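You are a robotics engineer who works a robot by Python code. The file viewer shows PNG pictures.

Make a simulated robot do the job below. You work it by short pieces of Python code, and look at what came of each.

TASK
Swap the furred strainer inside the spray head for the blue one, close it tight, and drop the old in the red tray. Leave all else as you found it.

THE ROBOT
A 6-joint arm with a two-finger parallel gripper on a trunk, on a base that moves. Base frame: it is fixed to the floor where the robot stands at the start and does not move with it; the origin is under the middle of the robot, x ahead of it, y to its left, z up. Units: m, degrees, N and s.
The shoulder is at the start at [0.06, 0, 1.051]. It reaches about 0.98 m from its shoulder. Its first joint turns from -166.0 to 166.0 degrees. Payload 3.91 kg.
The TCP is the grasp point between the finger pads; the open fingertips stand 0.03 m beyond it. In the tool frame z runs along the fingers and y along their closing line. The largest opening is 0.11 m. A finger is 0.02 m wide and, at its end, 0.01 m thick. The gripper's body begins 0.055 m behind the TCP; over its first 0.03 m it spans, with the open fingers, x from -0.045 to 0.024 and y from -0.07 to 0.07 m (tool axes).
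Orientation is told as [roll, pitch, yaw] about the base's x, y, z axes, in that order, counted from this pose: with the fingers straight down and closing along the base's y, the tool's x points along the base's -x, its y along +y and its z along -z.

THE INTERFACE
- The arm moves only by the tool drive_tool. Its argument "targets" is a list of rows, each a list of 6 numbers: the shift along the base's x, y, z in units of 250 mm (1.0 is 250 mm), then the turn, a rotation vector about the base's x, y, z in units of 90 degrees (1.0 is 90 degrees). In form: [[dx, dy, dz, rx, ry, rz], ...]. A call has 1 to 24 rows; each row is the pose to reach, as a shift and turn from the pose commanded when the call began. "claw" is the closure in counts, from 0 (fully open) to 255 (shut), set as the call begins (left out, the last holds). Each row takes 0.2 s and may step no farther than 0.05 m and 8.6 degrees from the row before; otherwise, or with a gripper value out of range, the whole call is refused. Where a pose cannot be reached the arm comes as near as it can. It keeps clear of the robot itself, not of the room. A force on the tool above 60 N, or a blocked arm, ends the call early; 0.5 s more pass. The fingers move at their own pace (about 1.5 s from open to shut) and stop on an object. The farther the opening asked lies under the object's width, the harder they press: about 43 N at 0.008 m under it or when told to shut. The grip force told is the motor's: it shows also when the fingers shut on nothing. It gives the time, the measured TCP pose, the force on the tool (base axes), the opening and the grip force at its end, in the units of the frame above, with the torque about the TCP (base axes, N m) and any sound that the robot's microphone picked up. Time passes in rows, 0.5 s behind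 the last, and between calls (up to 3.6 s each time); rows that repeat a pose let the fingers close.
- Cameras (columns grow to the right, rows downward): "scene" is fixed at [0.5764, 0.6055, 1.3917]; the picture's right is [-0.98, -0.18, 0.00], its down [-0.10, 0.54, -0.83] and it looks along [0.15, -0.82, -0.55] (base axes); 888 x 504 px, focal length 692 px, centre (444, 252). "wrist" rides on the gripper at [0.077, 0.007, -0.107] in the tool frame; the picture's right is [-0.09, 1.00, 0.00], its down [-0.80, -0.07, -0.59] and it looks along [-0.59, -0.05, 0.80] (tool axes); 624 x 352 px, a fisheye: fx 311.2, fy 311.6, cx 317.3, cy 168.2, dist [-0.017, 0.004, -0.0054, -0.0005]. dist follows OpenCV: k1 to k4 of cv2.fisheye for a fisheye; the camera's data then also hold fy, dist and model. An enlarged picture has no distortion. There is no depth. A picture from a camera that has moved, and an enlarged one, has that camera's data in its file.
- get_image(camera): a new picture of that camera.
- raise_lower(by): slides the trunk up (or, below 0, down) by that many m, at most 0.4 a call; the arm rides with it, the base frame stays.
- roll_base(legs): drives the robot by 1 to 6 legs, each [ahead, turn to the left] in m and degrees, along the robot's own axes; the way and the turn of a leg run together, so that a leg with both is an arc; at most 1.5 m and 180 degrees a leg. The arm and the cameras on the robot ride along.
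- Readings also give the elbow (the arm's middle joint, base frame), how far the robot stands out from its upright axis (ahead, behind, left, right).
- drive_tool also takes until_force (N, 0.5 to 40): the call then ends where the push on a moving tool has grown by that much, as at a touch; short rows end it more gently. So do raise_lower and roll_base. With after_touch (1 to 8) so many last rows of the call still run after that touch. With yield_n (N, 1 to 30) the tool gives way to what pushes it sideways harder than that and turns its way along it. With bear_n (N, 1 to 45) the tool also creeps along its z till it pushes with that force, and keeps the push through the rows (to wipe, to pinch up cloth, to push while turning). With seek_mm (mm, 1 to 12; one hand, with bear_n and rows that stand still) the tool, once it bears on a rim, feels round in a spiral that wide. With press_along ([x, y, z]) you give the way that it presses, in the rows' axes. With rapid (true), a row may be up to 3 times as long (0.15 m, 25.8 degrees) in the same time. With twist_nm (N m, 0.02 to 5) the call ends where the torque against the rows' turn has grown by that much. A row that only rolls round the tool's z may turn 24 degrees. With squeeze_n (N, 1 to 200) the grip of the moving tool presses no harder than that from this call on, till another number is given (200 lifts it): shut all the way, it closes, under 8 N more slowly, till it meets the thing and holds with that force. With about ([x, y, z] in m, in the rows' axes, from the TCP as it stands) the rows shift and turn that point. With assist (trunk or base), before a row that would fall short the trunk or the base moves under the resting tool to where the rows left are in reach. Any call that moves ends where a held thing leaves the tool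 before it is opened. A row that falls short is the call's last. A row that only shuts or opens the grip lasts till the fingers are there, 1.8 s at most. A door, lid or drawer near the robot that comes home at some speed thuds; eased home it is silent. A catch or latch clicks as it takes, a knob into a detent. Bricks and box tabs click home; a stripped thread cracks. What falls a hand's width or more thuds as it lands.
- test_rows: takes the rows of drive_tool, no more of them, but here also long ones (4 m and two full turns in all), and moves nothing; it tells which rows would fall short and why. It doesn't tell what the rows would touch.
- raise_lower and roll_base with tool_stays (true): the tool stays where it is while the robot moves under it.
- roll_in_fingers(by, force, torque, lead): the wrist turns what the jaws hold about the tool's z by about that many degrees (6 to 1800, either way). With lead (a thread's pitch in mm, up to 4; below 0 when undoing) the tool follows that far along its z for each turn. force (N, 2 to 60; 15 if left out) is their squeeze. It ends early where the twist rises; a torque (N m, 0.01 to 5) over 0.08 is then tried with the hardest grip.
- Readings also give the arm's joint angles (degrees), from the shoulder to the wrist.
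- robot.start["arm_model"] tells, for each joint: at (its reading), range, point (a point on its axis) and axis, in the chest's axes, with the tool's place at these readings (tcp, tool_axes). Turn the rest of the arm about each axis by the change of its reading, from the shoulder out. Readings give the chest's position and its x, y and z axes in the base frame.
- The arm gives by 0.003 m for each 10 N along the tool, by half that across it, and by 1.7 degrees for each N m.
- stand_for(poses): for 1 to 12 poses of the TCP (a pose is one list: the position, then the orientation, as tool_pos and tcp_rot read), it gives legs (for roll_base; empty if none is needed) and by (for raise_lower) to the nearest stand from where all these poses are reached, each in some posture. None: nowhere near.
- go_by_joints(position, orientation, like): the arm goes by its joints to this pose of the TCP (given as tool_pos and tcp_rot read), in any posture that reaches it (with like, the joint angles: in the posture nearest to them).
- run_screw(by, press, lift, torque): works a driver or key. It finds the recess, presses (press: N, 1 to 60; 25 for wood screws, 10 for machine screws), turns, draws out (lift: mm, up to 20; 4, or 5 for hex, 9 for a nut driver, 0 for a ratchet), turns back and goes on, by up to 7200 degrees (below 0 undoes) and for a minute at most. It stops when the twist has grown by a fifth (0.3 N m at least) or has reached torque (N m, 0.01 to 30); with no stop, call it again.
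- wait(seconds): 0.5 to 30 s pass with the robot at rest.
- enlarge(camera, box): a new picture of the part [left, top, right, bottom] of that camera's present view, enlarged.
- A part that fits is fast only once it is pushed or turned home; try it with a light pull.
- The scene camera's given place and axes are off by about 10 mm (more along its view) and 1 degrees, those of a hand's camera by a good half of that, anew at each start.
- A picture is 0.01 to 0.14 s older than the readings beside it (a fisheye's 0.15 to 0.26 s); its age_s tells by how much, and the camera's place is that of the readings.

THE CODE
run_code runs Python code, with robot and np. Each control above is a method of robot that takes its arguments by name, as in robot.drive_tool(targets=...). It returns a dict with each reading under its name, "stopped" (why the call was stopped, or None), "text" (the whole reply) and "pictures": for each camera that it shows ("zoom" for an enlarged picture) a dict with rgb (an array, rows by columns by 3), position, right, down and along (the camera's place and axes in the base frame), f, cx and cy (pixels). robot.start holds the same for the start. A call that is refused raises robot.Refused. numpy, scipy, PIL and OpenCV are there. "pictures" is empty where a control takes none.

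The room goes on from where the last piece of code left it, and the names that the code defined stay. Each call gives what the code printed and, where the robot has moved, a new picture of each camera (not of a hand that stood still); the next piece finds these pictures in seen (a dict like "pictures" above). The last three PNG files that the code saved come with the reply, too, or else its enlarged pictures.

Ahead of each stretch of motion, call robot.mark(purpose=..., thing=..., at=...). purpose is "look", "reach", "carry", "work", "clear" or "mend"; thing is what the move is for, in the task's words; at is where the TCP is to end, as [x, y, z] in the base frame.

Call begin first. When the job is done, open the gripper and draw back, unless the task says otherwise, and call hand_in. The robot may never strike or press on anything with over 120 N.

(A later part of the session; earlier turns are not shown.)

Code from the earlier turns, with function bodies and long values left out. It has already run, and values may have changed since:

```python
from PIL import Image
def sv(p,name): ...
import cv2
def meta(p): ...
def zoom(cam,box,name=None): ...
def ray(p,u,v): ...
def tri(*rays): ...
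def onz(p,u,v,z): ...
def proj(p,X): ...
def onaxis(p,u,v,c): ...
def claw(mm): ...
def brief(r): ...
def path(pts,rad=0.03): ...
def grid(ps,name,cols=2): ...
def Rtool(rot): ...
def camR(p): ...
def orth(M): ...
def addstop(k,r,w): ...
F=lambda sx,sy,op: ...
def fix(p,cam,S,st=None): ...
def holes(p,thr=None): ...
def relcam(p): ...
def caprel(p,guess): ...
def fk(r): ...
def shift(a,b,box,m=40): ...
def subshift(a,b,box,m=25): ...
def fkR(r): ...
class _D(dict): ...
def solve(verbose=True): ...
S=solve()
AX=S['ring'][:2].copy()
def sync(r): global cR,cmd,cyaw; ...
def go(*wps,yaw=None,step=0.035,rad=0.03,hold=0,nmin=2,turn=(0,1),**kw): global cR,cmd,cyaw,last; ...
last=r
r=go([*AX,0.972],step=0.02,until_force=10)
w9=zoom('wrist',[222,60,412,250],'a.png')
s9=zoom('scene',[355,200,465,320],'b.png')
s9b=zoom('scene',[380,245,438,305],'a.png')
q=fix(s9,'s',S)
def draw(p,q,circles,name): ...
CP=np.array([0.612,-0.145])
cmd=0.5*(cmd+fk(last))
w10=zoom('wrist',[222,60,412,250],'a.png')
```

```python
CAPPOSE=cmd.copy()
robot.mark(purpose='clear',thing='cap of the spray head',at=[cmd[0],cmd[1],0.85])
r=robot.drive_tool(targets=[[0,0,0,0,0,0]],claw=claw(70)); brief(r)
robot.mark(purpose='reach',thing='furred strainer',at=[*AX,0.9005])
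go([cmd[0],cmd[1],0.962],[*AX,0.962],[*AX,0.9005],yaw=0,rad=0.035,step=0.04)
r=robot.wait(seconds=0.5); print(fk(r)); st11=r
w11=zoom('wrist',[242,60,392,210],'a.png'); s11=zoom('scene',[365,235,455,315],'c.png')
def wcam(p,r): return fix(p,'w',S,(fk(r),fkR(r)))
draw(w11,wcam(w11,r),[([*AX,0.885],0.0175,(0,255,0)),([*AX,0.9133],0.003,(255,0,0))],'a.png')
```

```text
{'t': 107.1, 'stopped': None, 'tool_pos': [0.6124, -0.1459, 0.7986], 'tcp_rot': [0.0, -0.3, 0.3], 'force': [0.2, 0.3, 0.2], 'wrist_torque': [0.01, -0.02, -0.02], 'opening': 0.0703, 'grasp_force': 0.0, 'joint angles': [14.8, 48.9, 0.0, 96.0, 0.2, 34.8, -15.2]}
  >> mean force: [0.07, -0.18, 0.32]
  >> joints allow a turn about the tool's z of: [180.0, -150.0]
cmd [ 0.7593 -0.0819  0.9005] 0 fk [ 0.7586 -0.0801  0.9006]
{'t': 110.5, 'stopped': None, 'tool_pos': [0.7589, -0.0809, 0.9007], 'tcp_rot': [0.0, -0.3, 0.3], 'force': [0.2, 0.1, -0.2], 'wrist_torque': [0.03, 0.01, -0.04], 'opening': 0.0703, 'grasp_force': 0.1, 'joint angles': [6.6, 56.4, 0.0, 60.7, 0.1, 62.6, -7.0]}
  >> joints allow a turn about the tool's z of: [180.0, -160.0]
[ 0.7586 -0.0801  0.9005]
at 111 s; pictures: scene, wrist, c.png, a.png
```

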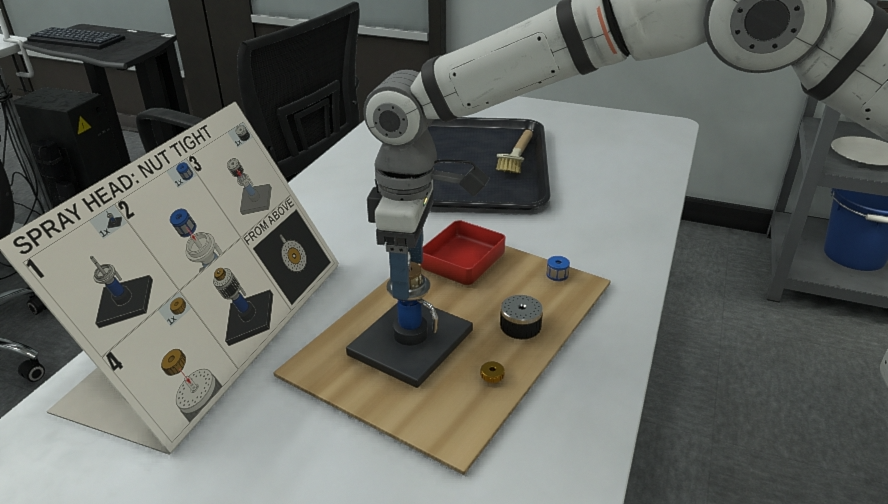

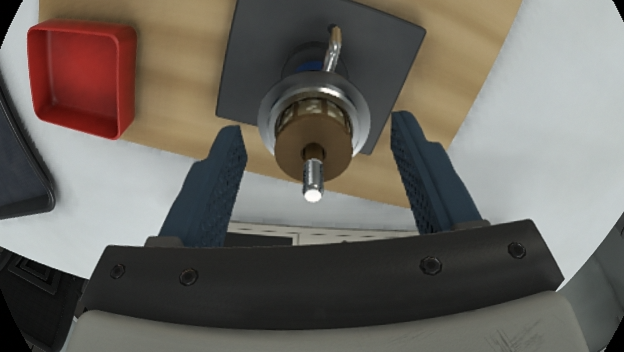

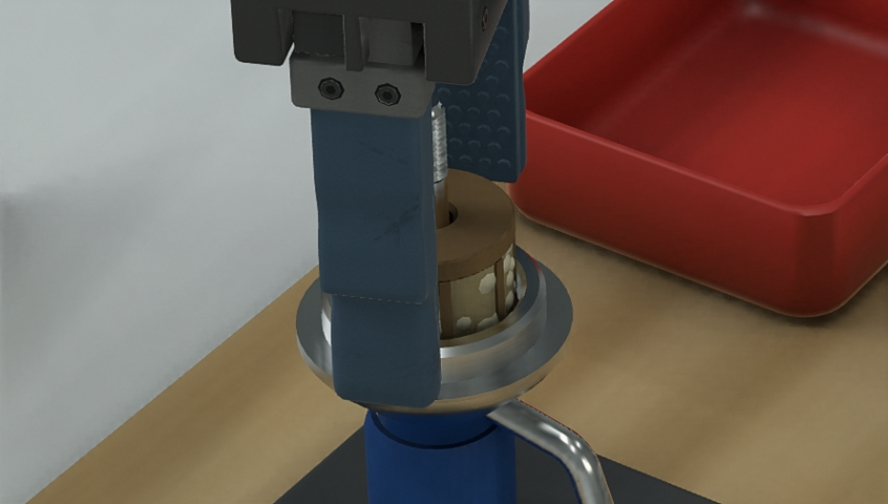

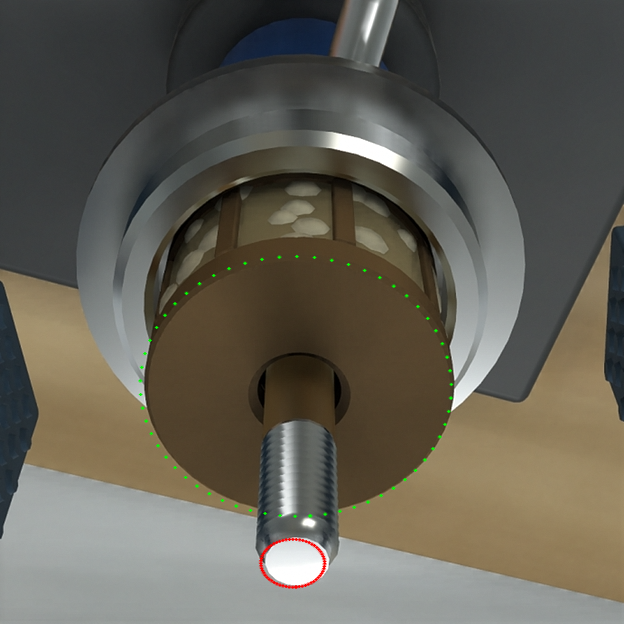

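```python
q=fix(s9,'s',S); TR=np.array([onz(q,u,v,0.793) for u,v in [(481,211),(646,81),(852,148),(693,295)]]); print(TR,TR.mean(0))
sync(st11)
robot.mark(purpose='reach',thing='furred strainer',at=[*AX,0.9005])
r=go([AX[0],AX[1]+0.0003,0.9005],claw=255,squeeze_n=15,nmin=1,hold=6)
if abs(r['opening']-0.034)<0.004:
    robot.mark(purpose='carry',thing='furred strainer',at=[*AX,0.968])
    r=go([AX[0],AX[1]+0.0003,0.968],step=0.02,until_force=10)
w12=zoom('wrist',[242,20,392,200],'a.png'); s12=zoom('scene',[355,200,465,320],'b.png')
```

```text
[[ 0.7884 -0.2642  0.793 ]
 [ 0.7435 -0.3701  0.793 ]
 [ 0.6552 -0.3341  0.793 ]
 [ 0.7004 -0.2238  0.793 ]] [ 0.7219 -0.298   0.793 ]
cmd [ 0.7593 -0.0816  0.9005] 0.3 fk [ 0.76   -0.0828  0.9004]
{'t': 112.8, 'stopped': None, 'tool_pos': [0.7599, -0.0836, 0.8996], 'tcp_rot': [0.0, -0.2, 0.3], 'force': [-0.6, 0.0, -1.2], 'wrist_torque': [-0.01, 0.02, 0.02], 'opening': 0.0469, 'grasp_force': 0.1, 'joint angles': [6.8, 56.7, 0.0, 60.1, 0.1, 62.9, -7.2]}
  >> mean force: [0.14, -0.03, 0.1]
  >> joints allow a turn about the tool's z of: [180.0, -160.0]
at 113 s; pictures: scene, wrist, a.png, b.png
```

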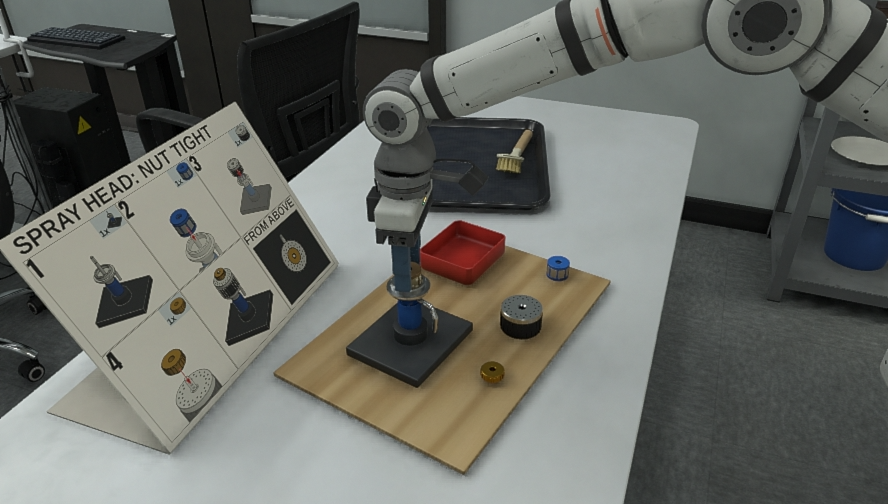

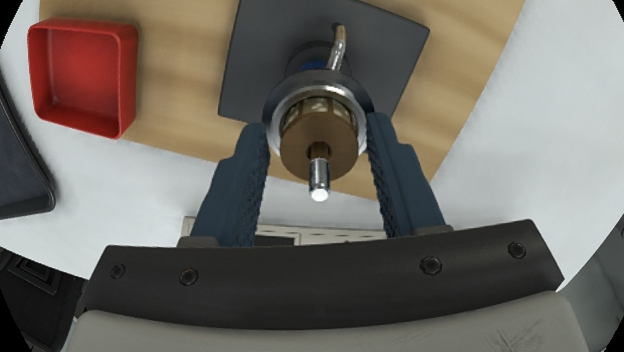

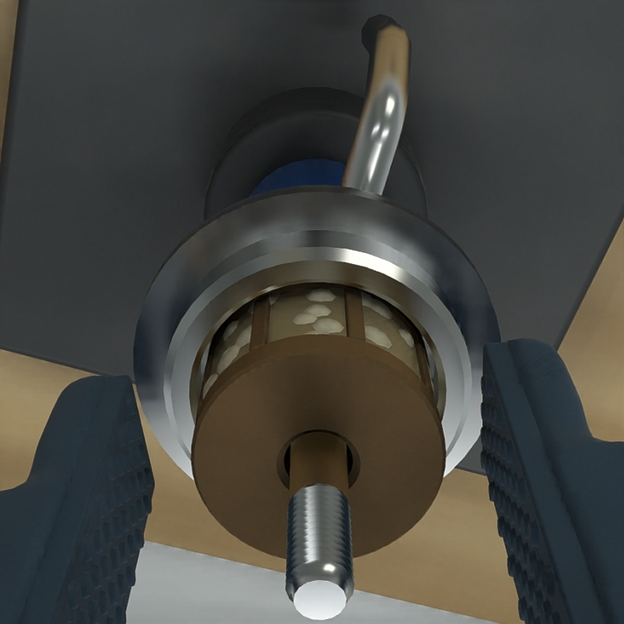

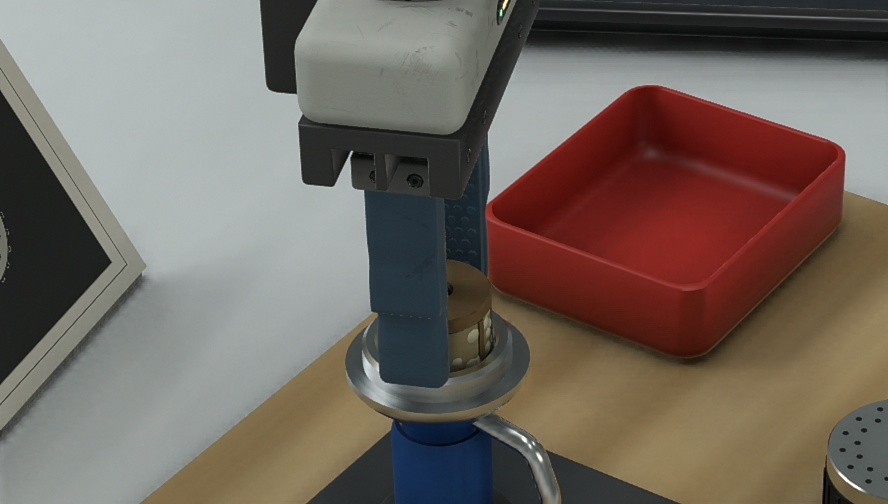

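```python
cmd=fk(last)
r=robot.drive_tool(targets=[[0,0,0,0,0,0]],claw=255); brief(r)
if r['grasp_force']<8: r=robot.wait(seconds=0.8); brief(r)
if abs(r['opening']-0.034)<0.004 and r['grasp_force']>8:
    robot.mark(purpose='carry',thing='furred strainer',at=[*AX,0.968])
    r=go([AX[0]+0.0005,AX[1],0.905],[AX[0]+0.0005,AX[1],0.968],step=0.02,until_force=10)
w12=zoom('wrist',[242,20,392,200],'a.png'); s12=zoom('scene',[355,200,465,320],'b.png')
```

```text
{'t': 114.2, 'stopped': None, 'tool_pos': [0.7588, -0.082, 0.9015], 'tcp_rot': [0.0, -0.2, 0.3], 'force': [0.1, 0.0, 0.5], 'wrist_torque': [0.02, -0.02, -0.01], 'opening': 0.0318, 'grasp_force': 12.9, 'joint angles': [6.8, 56.9, 0.0, 59.8, 0.0, 63.1, -7.1]}
  >> mean force: [-0.15, 0.49, 0.83]
  >> joints allow a turn about the tool's z of: [180.0, -160.0]
cmd [ 0.7598 -0.0819  0.968 ] 0.3 fk [ 0.7611 -0.0844  0.9676]
{'t': 117.4, 'stopped': None, 'tool_pos': [0.7594, -0.0841, 0.9691], 'tcp_rot': [0.0, -0.2, 0.3], 'force': [0.0, 0.3, -0.1], 'wrist_torque': [0.03, -0.02, 0.01], 'opening': 0.0318, 'grasp_force': 12.3, 'joint angles': [6.9, 53.1, 0.0, 56.4, 0.0, 70.3, -7.2]}
  >> joints allow a turn about the tool's z of: [180.0, -160.0]
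at 117 s; pictures: scene, wrist, a.png, b.png
```

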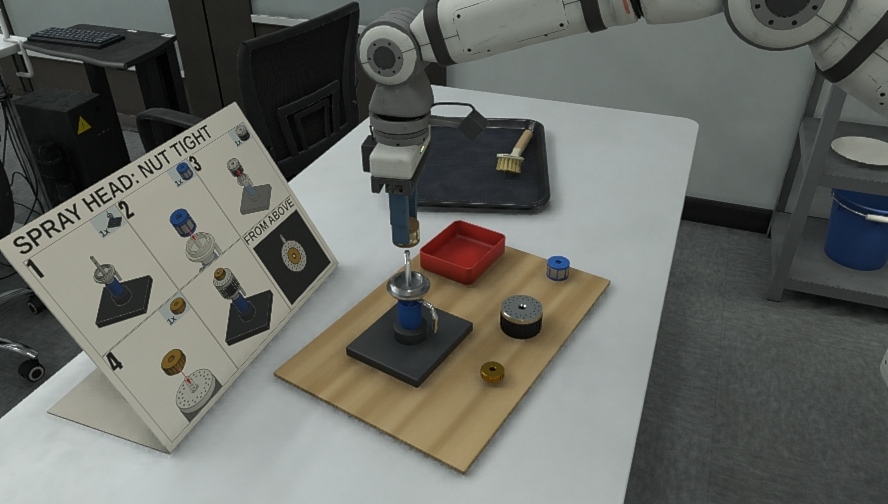

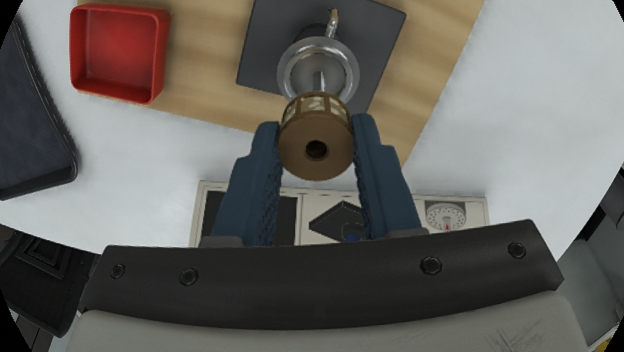

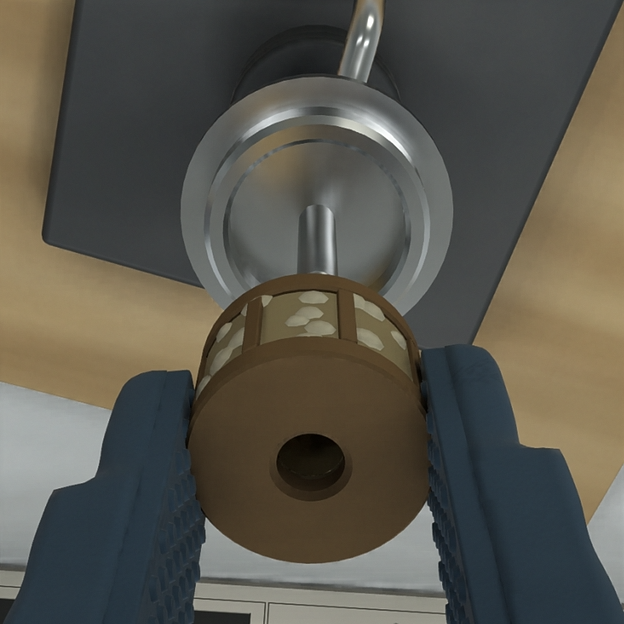

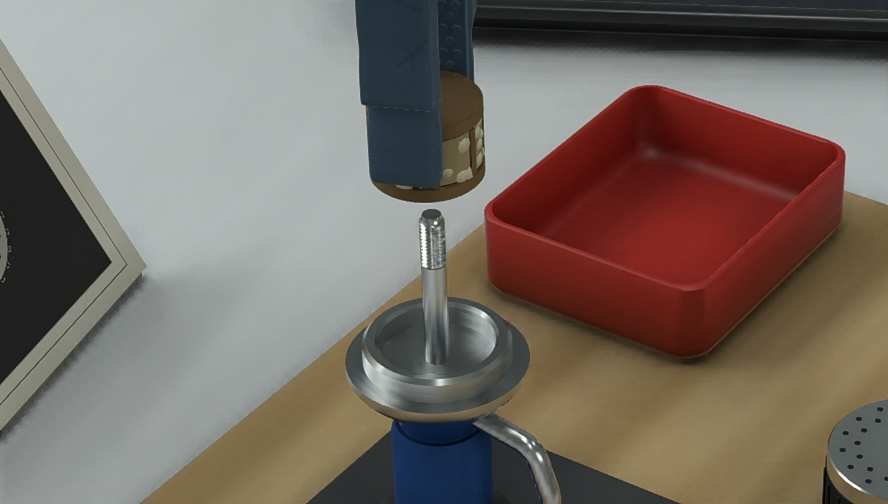

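```python
sync(last)
TC=TR.mean(0)[:2]; BP=S['blue'][:2].copy()
robot.mark(purpose='carry',thing='furred strainer',at=[*TC,0.808])
r=go([TC[0],TC[1]+0.005,0.94],[*TC,0.808],yaw=0,rad=0.07,step=0.042)
if r['stopped'] is None:
    robot.mark(purpose='clear',thing='furred strainer',at=[*TC,0.86])
    r=robot.drive_tool(targets=[[0,0,0,0,0,0]],claw=claw(48)); brief(r)
    robot.mark(purpose='reach',thing='blue strainer',at=[*BP,0.801])
    r=go([*TC,0.865],[*BP,0.865],[*BP,0.801],rad=0.03,step=0.036)
    r=robot.wait(seconds=0.5); print(fk(r)); st13=r
    w13=zoom('wrist',[252,70,382,200]); s13=zoom('scene',[415,205,515,295],'c.png')
    draw(w13,wcam(w13,r),[([*BP,0.7852],0.0172,(0,255,0))],'a.png')
```

```text
cmd [ 0.7219 -0.298   0.808 ] 0 fk [ 0.7211 -0.2945  0.8079]
{'t': 120.2, 'stopped': None, 'tool_pos': [0.7211, -0.2943, 0.8089], 'tcp_rot': [0.0, -0.1, -0.2], 'force': [0.1, -0.3, 0.1], 'wrist_torque': [0.0, -0.01, 0.02], 'opening': 0.0318, 'grasp_force': 12.6, 'joint angles': [24.1, 67.6, 0.0, 52.9, 0.1, 59.4, -24.0]}
  >> joints allow a turn about the tool's z of: [190.0, -140.0]
{'t': 120.9, 'stopped': None, 'tool_pos': [0.7208, -0.2949, 0.8088], 'tcp_rot': [0.0, -0.1, -0.2], 'force': [-0.4, 0.7, 0.5], 'wrist_torque': [0.05, 0.0, 0.02], 'opening': 0.0479, 'grasp_force': 0.0, 'joint angles': [24.1, 67.6, 0.0, 52.8, 0.1, 59.5, -23.9]}
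  >> mean force: [0.23, 0.1, 0.18]
  >> joints allow a turn about the tool's z of: [190.0, -140.0]
cmd [ 0.5677 -0.2831  0.801 ] 0 fk [ 0.5671 -0.2809  0.8025]
{'t': 123.5, 'stopped': None, 'tool_pos': [0.5656, -0.2824, 0.8021], 'tcp_rot': [0.0, -0.1, -0.2], 'force': [-0.6, -0.9, -0.2], 'wrist_torque': [-0.01, -0.02, 0.03], 'opening': 0.0479, 'grasp_force': 0.1, 'joint angles': [29.1, 49.3, 0.0, 94.3, 0.1, 36.2, -29.1]}
  >> joints allow a turn about the tool's z of: [200.0, -140.0]
[ 0.5668 -0.2808  0.8024]
at 124 s; pictures: scene, wrist, c.png, a.png
```

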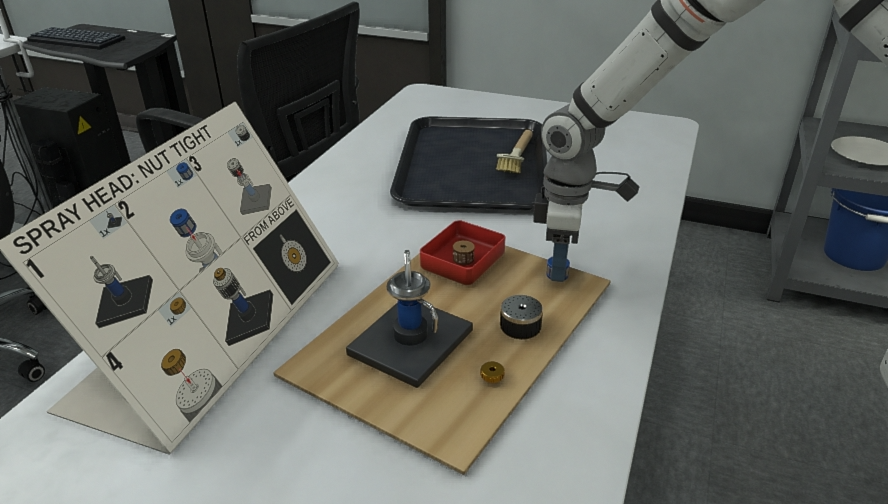

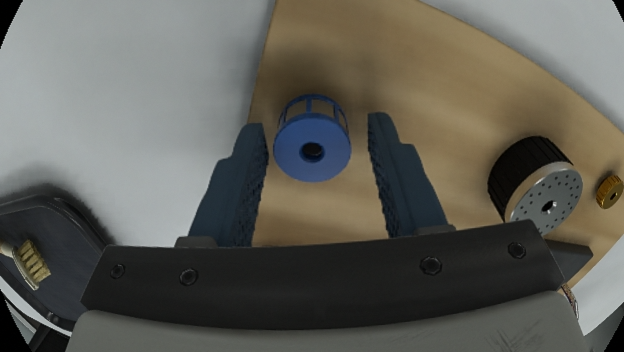

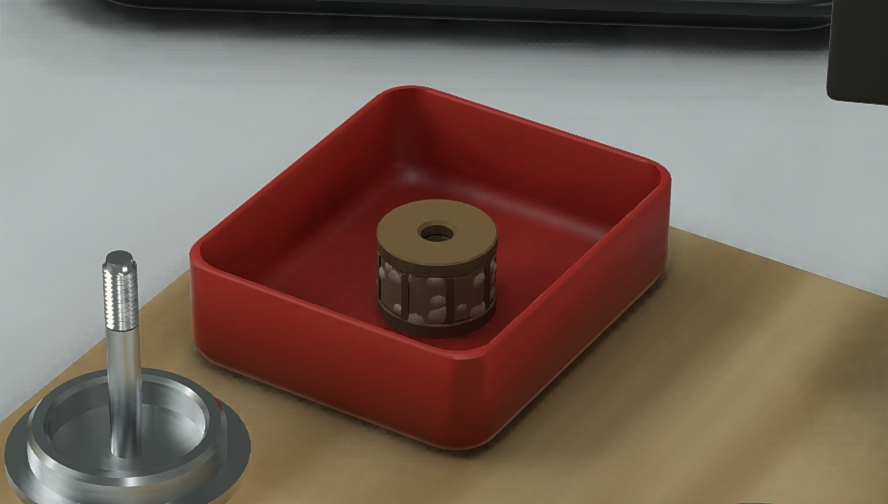

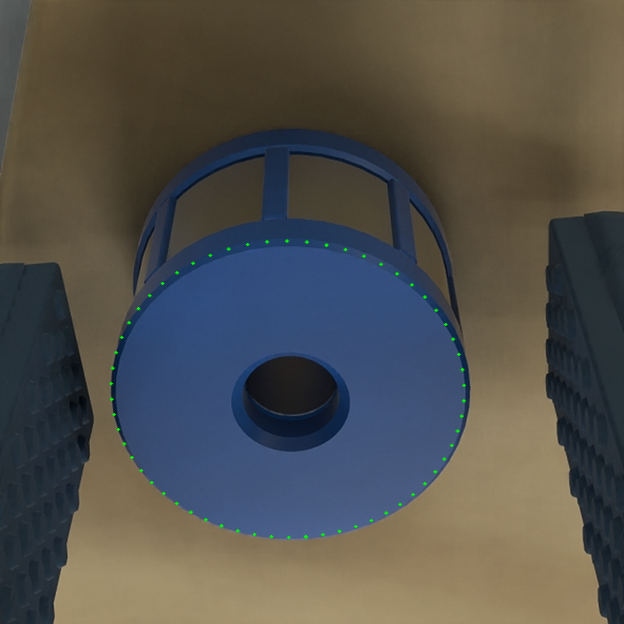

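```python
cmd=cmd+np.array([-0.0008,0.0025,0.0005])
robot.mark(purpose='reach',thing='blue strainer',at=[*BP,0.8012])
r=go([*BP,0.8012],claw=255,squeeze_n=15,nmin=1)
r=robot.wait(seconds=0.9); brief(r); print(fk(r))
if abs(r['opening']-0.033)<0.003 and r['grasp_force']>8:
    robot.mark(purpose='carry',thing='blue strainer',at=[*AX,0.961])
    r=go([*BP,0.90],[AX[0]-0.05,AX[1]-0.05,0.982],[*AX,0.982],[*AX,0.961],yaw=0,rad=0.05,step=0.04)
    r=robot.wait(seconds=0.5); print(fk(r)); st14=r
    w14=zoom('wrist',[252,60,382,190]); s14=zoom('scene',[378,212,440,280])
    draw(w14,wcam(w14,r),[(fk(r)+[0,0,-0.016],0.0172,(0,255,0))],'a.png')
    draw(s14,fix(s14,'s',S),[(fk(r)+[0,0,-0.016],0.0172,(0,255,0)),(fk(r)+[0,0,-0.043],0.0172,(0,255,0)),([*AX,0.9133],0.003,(255,0,0))],'b.png')
```

```text
cmd [ 0.5677 -0.2831  0.8012] 0 fk [ 0.5669 -0.2832  0.8012]
{'t': 125.2, 'stopped': None, 'tool_pos': [0.566, -0.2837, 0.8025], 'tcp_rot': [0.0, -0.1, -0.1], 'force': [0.4, -0.7, 1.4], 'wrist_torque': [0.02, 0.01, 0.01], 'opening': 0.0344, 'grasp_force': 7.2, 'joint angles': [29.3, 49.6, 0.0, 93.9, 0.1, 36.5, -29.3]}
  >> joints allow a turn about the tool's z of: [200.0, -140.0]
{'t': 126.1, 'stopped': None, 'tool_pos': [0.5661, -0.2838, 0.8025], 'tcp_rot': [0.1, 0.0, -0.1], 'force': [-0.1, -0.8, 0.3], 'wrist_torque': [0.04, -0.02, -0.01], 'opening': 0.0341, 'grasp_force': 12.9, 'joint angles': [29.3, 49.6, 0.0, 93.8, 0.1, 36.6, -29.3]}
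  >> mean force: [-0.29, 0.13, 0.53]
[ 0.5673 -0.2834  0.8017]
cmd [ 0.7593 -0.0819  0.961 ] 0 fk [ 0.7571 -0.0849  0.9599]
{'t': 129.5, 'stopped': None, 'tool_pos': [0.7562, -0.0841, 0.9602], 'tcp_rot': [0.1, 0.0, -0.2], 'force': [-0.7, -0.1, -1.1], 'wrist_torque': [-0.05, 0.01, 0.04], 'opening': 0.0341, 'grasp_force': 12.7, 'joint angles': [7.0, 52.8, 0.0, 58.2, 0.1, 68.9, -6.9]}
  >> joints allow a turn about the tool's z of: [180.0, -160.0]
[ 0.7566 -0.0848  0.9593]
at 130 s; pictures: scene, wrist, a.png, b.png
```

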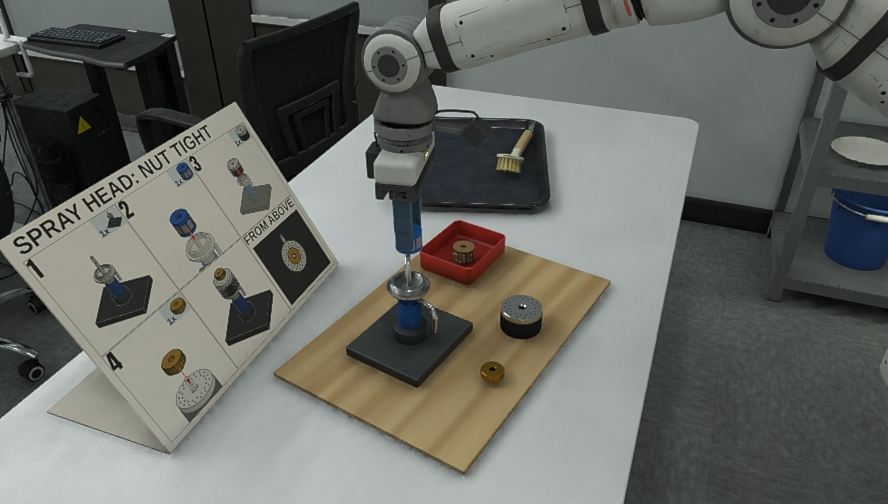

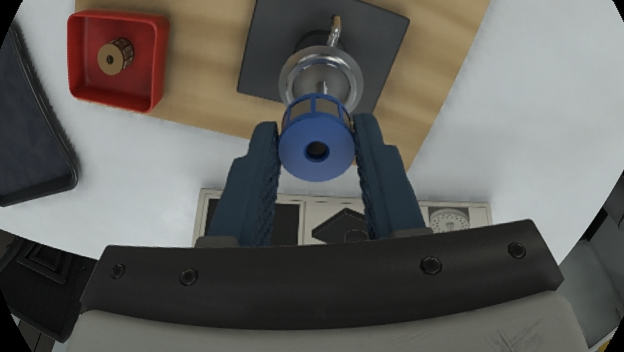

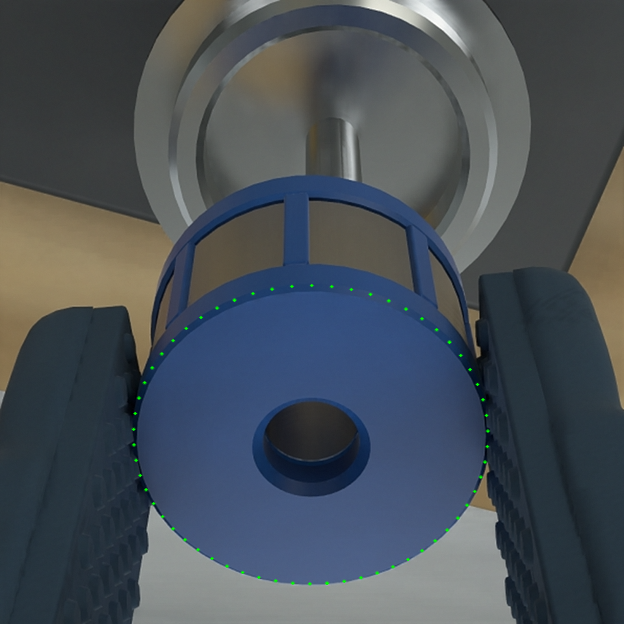

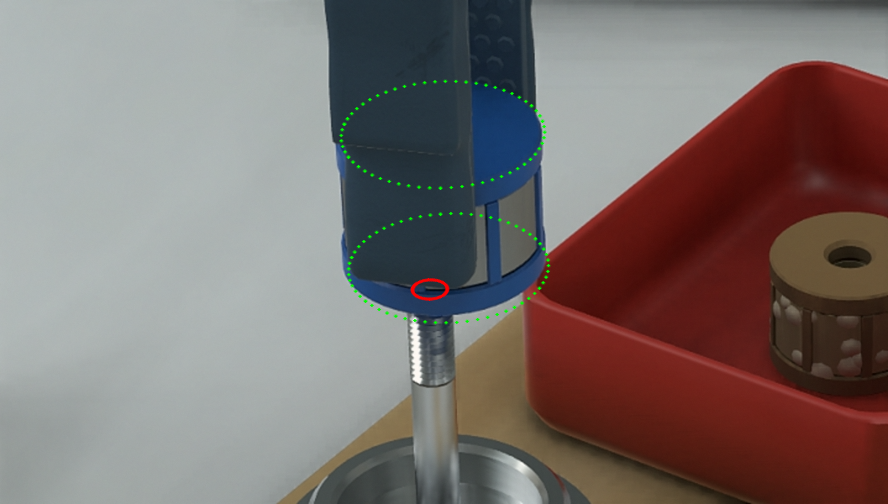

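```python
cmd=fk(st14)+np.array([0.0005,0.0003,0])
robot.mark(purpose='carry',thing='blue strainer',at=[*AX,0.9005])
d=np.r_[AX,0]-np.r_[cmd[:2],0]
zs=[-0.001,-0.002,-0.004,-0.007,-0.010]+list(np.linspace(-0.014,-0.054,11))+[-0.0565,-0.059,-0.0615,-0.064]
r=robot.drive_tool(targets=[[float(d[0]/.25),float(d[1]/.25),float(z/.25),0,0,0] for z in zs],until_force=4); last=r; brief(r); print(fk(r))
w15=zoom('wrist',[242,60,392,210],'a.png'); s15=zoom('scene',[375,235,445,305],'b.png')
```

```text
{'t': 132.5, 'stopped': "stopped in row 10: the force on the tool changed by as much as was asked; the commanded pose now lies on the row's line, as far along as the tool got", 'tool_pos': [0.7594, -0.08, 0.9394], 'tcp_rot': [0.0, 0.1, 0.0], 'force': [-2.2, -0.6, 0.0], 'wrist_torque': [0.01, 0.1, -0.04], 'opening': 0.0341, 'grasp_force': 12.4, 'joint angles': [6.6, 54.7, 0.0, 57.8, 0.0, 67.6, -6.5]}
  >> joints allow a turn about the tool's z of: [170.0, -160.0]
  >> stopped in row 10: the force on the tool changed by as much as was asked; the commanded pose now lies on the row's line, as far along as the tool got
[ 0.7608 -0.0808  0.9393]
at 133 s; pictures: scene, wrist, a.png, b.png
```

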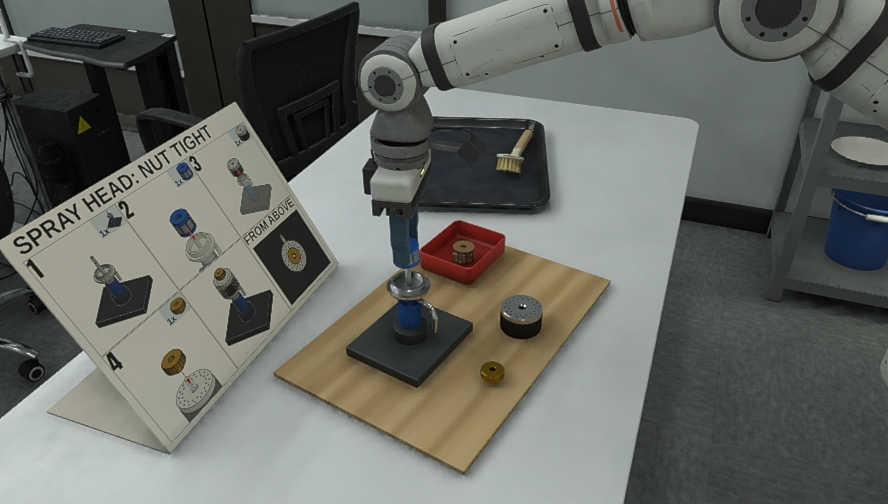

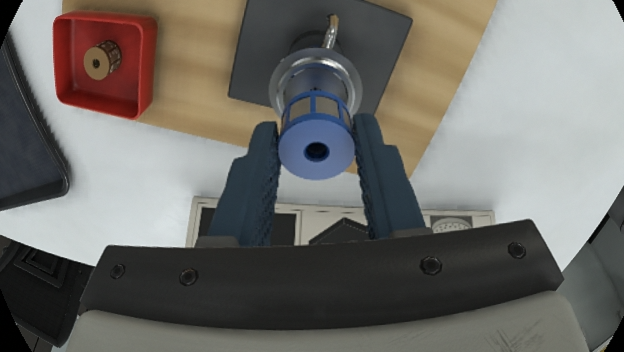

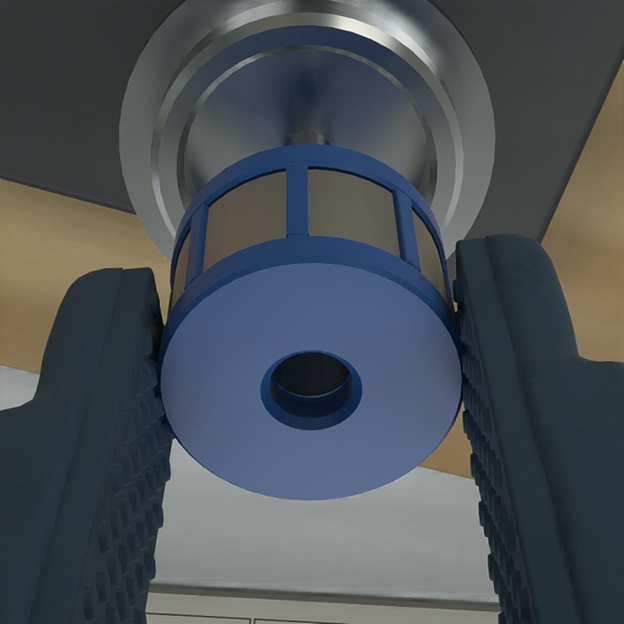

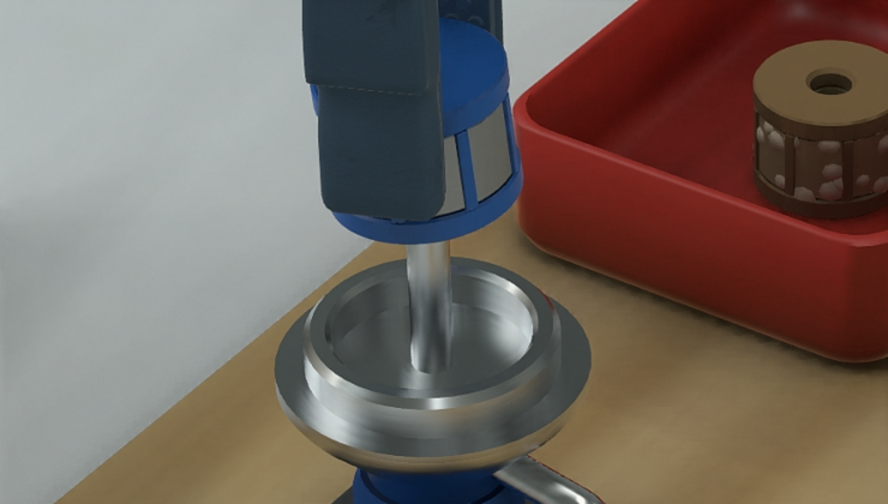

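```python
r=robot.wait(seconds=0.5); brief(r); print(fk(r)); st15=r
w15=zoom('wrist',[242,40,392,190]); s15=zoom('scene',[375,228,445,298])
q=fix(s15,'s',S); z=fk(r)[2]
C=[([*AX,z-0.0165],0.0172,(0,255,0)),([*AX,z-0.0425],0.0172,(0,255,0)),([*AX,0.859],0.029,(255,0,0))]
draw(s15,q,C,'b.png'); draw(w15,wcam(w15,r),C,'a.png')
print(proj(q,[AX[0]+0.001,AX[1],z])-proj(q,[*AX,z]))
```

```text
{'t': 133.0, 'stopped': None, 'tool_pos': [0.7594, -0.0799, 0.9393], 'tcp_rot': [-0.1, 0.1, 0.0], 'force': [-2.7, -2.5, 0.3], 'wrist_torque': [-0.07, 0.07, 0.01], 'opening': 0.0341, 'grasp_force': 12.8, 'joint angles': [6.6, 54.7, 0.0, 57.8, -0.1, 67.6, -6.4]}
  >> mean force: [-2.61, -1.79, 0.48]
[ 0.7607 -0.0812  0.9394]
[-5.5807 -0.5431]
at 133 s; pictures: scene, wrist, b.png, a.png
```

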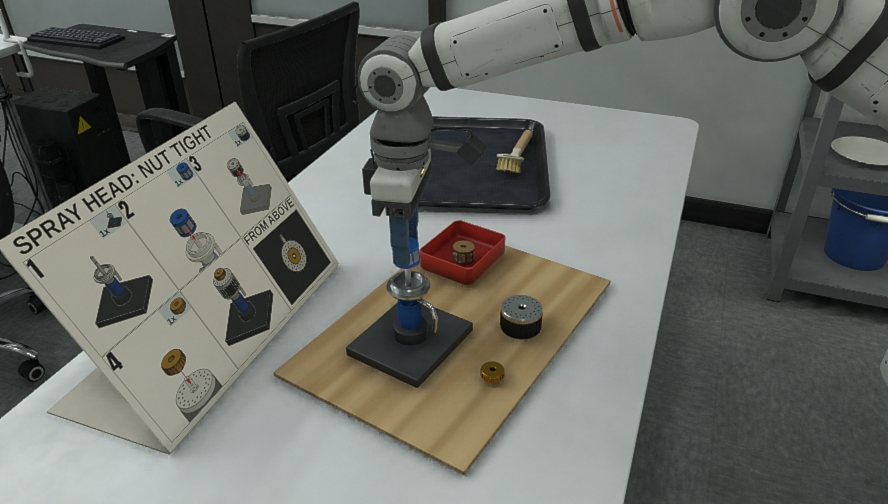

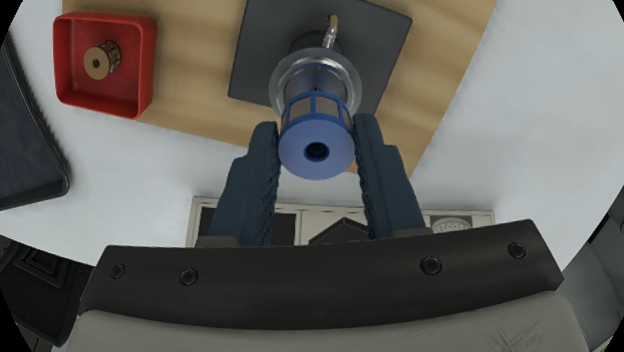

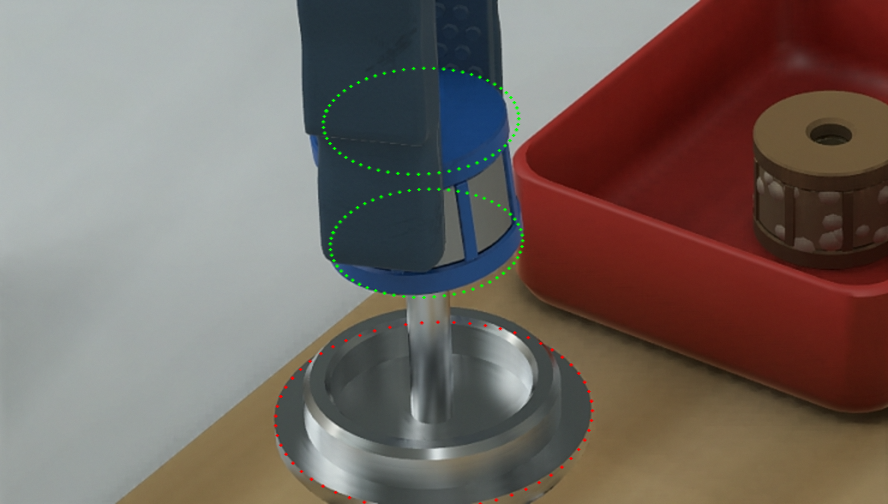

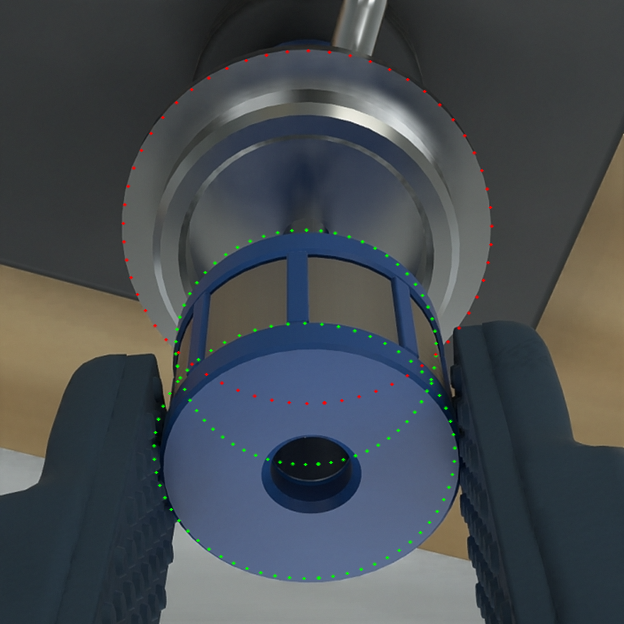

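```python
robot.mark(purpose='carry',thing='blue strainer',at=[*AX,0.9005])
d=np.array([-0.0023,-0.0009])
zs=[0,-0.001,-0.003,-0.006,-0.009,-0.012]+list(np.linspace(-0.016,-0.032,5))+[-0.035,-0.037,-0.039,-0.041,-0.043]
r=robot.drive_tool(targets=[[float(d[0]/.25),float(d[1]/.25),float(z/.25),0,0,0] for z in zs],until_force=6); last=r; brief(r); print(fk(r))
r=robot.wait(seconds=0.5); brief(r); st16=r
w16=zoom('wrist',[242,60,392,210]); s16=zoom('scene',[375,240,445,310])
C=[([*AX,0.885],0.0172,(0,255,0))]
draw(s16,fix(s16,'s',S),C,'b.png'); draw(w16,wcam(w16,r),C,'a.png')
```

```text
{'t': 136.7, 'stopped': "stopped in row 16: the force on the tool changed by as much as was asked; the commanded pose now lies on the row's line, as far along as the tool got", 'tool_pos': [0.7576, -0.0813, 0.9018], 'tcp_rot': [0.1, -0.1, -0.2], 'force': [0.4, 0.2, 0.7], 'wrist_torque': [0.03, 0.0, 0.0], 'opening': 0.0341, 'grasp_force': 12.3, 'joint angles': [6.7, 56.5, 0.0, 60.3, 0.1, 63.1, -6.6]}
  >> joints allow a turn about the tool's z of: [180.0, -160.0]
  >> stopped in row 16: the force on the tool changed by as much as was asked; the commanded pose now lies on the row's line, as far along as the tool got
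[ 0.7587 -0.0814  0.9018]
{'t': 137.2, 'stopped': None, 'tool_pos': [0.7576, -0.0813, 0.9018], 'tcp_rot': [0.1, -0.1, -0.2], 'force': [-0.6, 0.7, -0.4], 'wrist_torque': [0.02, -0.02, 0.0], 'opening': 0.0341, 'grasp_force': 12.5, 'joint angles': [6.7, 56.5, 0.0, 60.3, 0.1, 63.1, -6.6]}
  >> mean force: [-0.2, 0.25, 0.37]
at 137 s; pictures: scene, wrist, b.png, a.png
```

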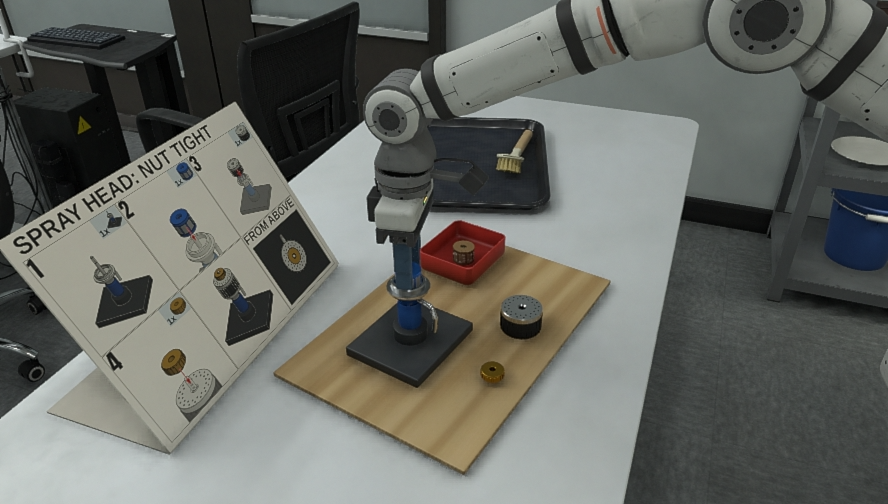

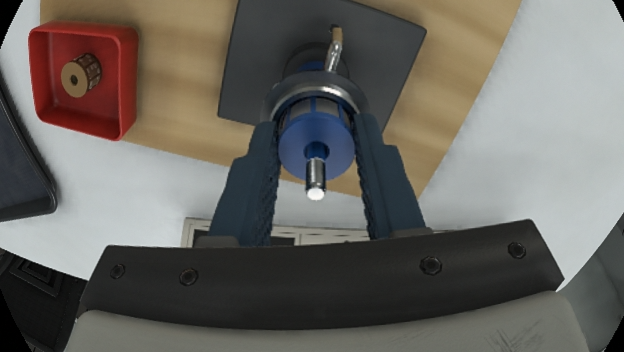

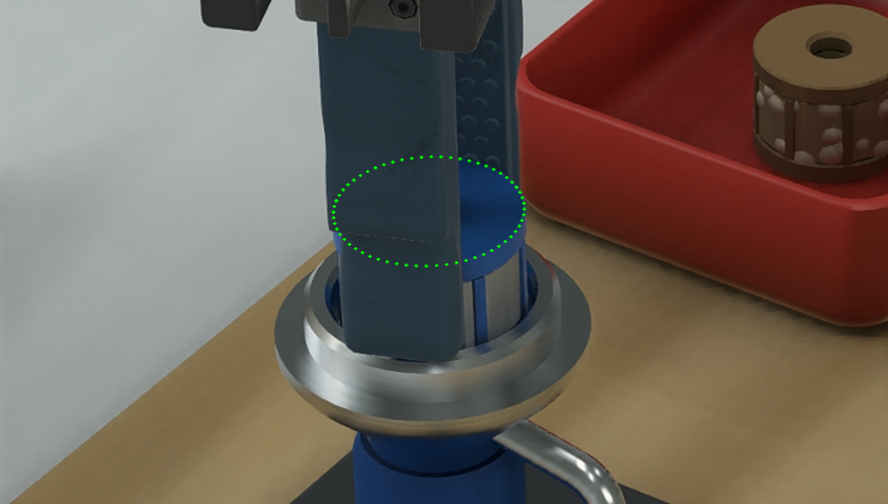

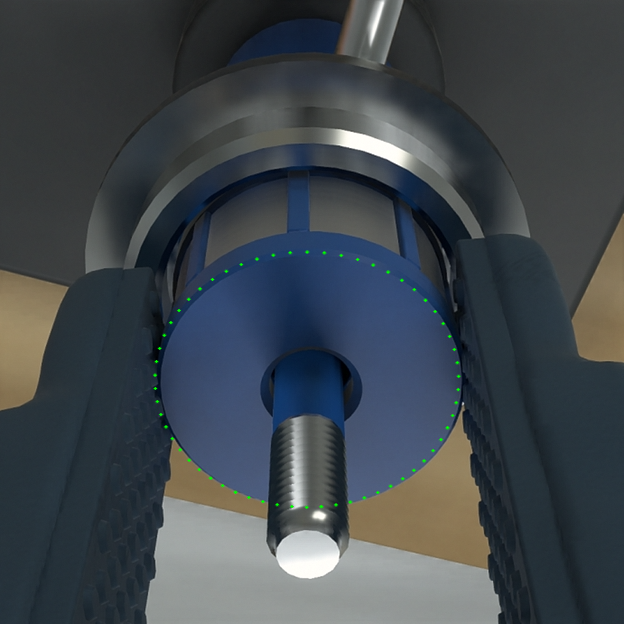

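```python
sync(st16)
CP=CAPPOSE[:2]+[-0.0004,0]
robot.mark(purpose='clear',thing='blue strainer',at=[*AX,0.96])
r=robot.drive_tool(targets=[[0,0,0,0,0,0]],claw=claw(46)); brief(r)
robot.mark(purpose='reach',thing='cap of the spray head',at=[*CP,0.7995])
r=go([cmd[0],cmd[1],0.965],[CP[0]+0.01,CP[1],0.955],[*CP,0.85],[*CP,0.7995],yaw=0,rad=0.035,step=0.04,claw=claw(74))
r=robot.wait(seconds=0.5); print(fk(r)); st17=r
w17=zoom('wrist',[222,60,412,250],'a.png'); c=caprel(w17,[0,0,-0.004]); print(fk(r)+c)
s17=zoom('scene',[380,245,438,305],'b.png')
```

```text
{'t': 137.8, 'stopped': None, 'tool_pos': [0.7578, -0.0812, 0.9014], 'tcp_rot': [0.1, 0.0, -0.2], 'force': [0.0, 0.3, -0.4], 'wrist_torque': [0.01, 0.02, -0.05], 'opening': 0.0463, 'grasp_force': 0.1, 'joint angles': [6.7, 56.6, 0.0, 60.2, 0.1, 63.2, -6.6]}
  >> mean force: [-0.1, 0.28, 0.67]
  >> joints allow a turn about the tool's z of: [180.0, -160.0]
cmd [ 0.6124 -0.1446  0.7995] 0 fk [ 0.6132 -0.1442  0.7986]
{'t': 140.8, 'stopped': None, 'tool_pos': [0.6111, -0.1452, 0.7988], 'tcp_rot': [0.1, 0.0, -0.2], 'force': [0.0, -0.8, 0.8], 'wrist_torque': [-0.03, 0.0, -0.02], 'opening': 0.0744, 'grasp_force': 0.0, 'joint angles': [14.7, 49.0, 0.0, 95.9, 0.1, 35.1, -14.7]}
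  >> joints allow a turn about the tool's z of: [180.0, -150.0]
[ 0.6133 -0.1453  0.7986]
cap top rel. to TCP [-0.0005 -0.0002 -0.0029] n 28 med res 0.006
[ 0.6127 -0.1455  0.7957]
at 141 s; pictures: scene, wrist, a.png, b.png
```

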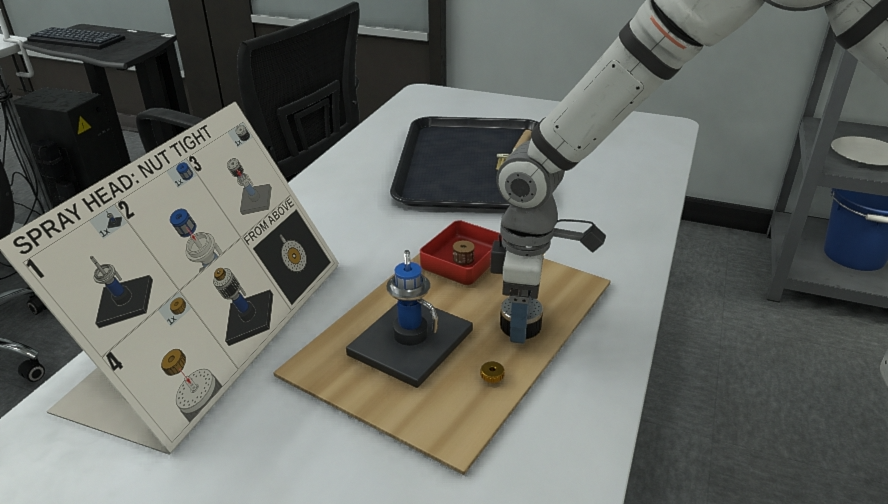

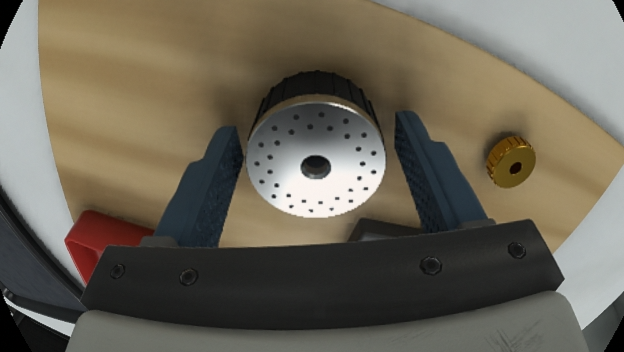

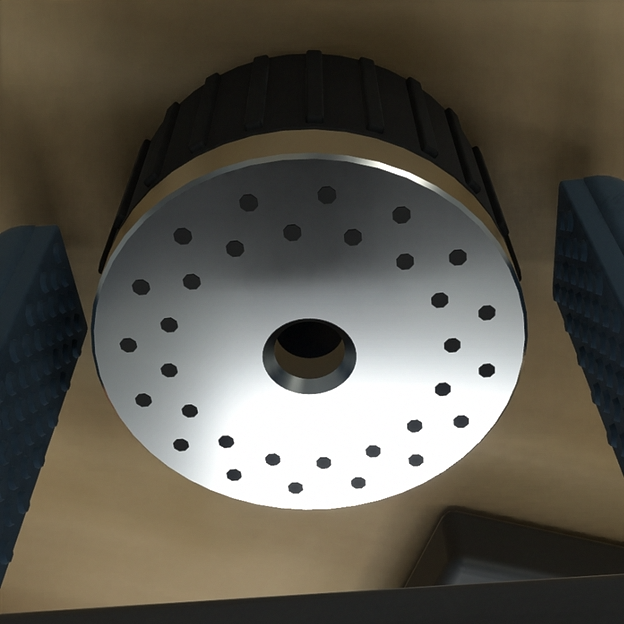

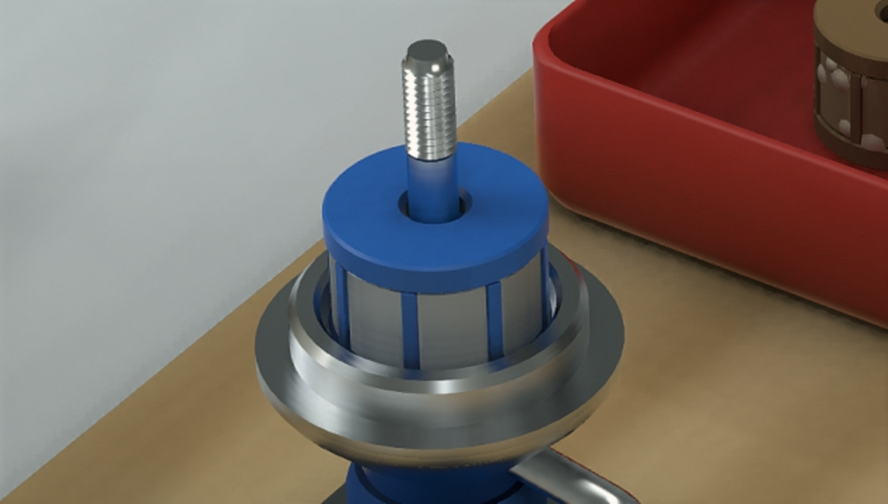

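```python
robot.mark(purpose='reach',thing='cap of the spray head',at=list(cmd))
r=robot.drive_tool(targets=[[0,0,0,0,0,0]],claw=255,squeeze_n=20); brief(r)
if abs(r['opening']-0.0573)<0.003 and r['grasp_force']>10:
    G=AX+[0.0005,0]
    robot.mark(purpose='carry',thing='cap of the spray head',at=[*G,0.898])
    r=go([cmd[0],cmd[1],0.975],[*G,0.995],[*G,0.928],rad=0.05,step=0.04)
    r=robot.wait(seconds=0.5); print(fk(r)); st18=r
    w18=zoom('wrist',[222,40,412,230]); c=caprel(w18,[0,0,-0.004]); print(fk(r)+c); s18=zoom('scene',[368,225,452,309])
    C=[([*AX,fk(r)[2]+c[2]],0.029,(0,255,0)),([*AX,0.859],0.029,(255,0,0))]
    draw(s18,fix(s18,'s',S),C,'b.png'); draw(w18,wcam(w18,r),C,'a.png')
```

```text
{'t': 143.0, 'stopped': None, 'tool_pos': [0.6114, -0.1457, 0.7986], 'tcp_rot': [0.0, 0.1, 0.3], 'force': [0.4, 0.2, -0.4], 'wrist_torque': [0.03, 0.03, -0.01], 'opening': 0.057, 'grasp_force': 21.2, 'joint angles': [14.8, 49.0, 0.0, 95.8, 0.1, 35.1, -15.2]}
  >> mean force: [-0.07, 0.04, -0.2]
  >> joints allow a turn about the tool's z of: [180.0, -150.0]
cmd [ 0.7598 -0.0819  0.928 ] 0 fk [ 0.7591 -0.0826  0.9274]
{'t': 146.3, 'stopped': None, 'tool_pos': [0.7579, -0.082, 0.9277], 'tcp_rot': [0.1, 0.1, 0.3], 'force': [-0.2, 0.9, -0.6], 'wrist_torque': [-0.02, 0.02, 0.01], 'opening': 0.0575, 'grasp_force': 21.3, 'joint angles': [6.8, 55.0, 0.0, 59.1, 0.1, 65.9, -7.2]}
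  >> joints allow a turn about the tool's z of: [180.0, -160.0]
[ 0.7589 -0.0829  0.9262]
cap top rel. to TCP [ 0.     -0.     -0.0031] n 26 med res 0.009
[ 0.7589 -0.0829  0.9231]
at 147 s; pictures: scene, wrist, b.png, a.png
```

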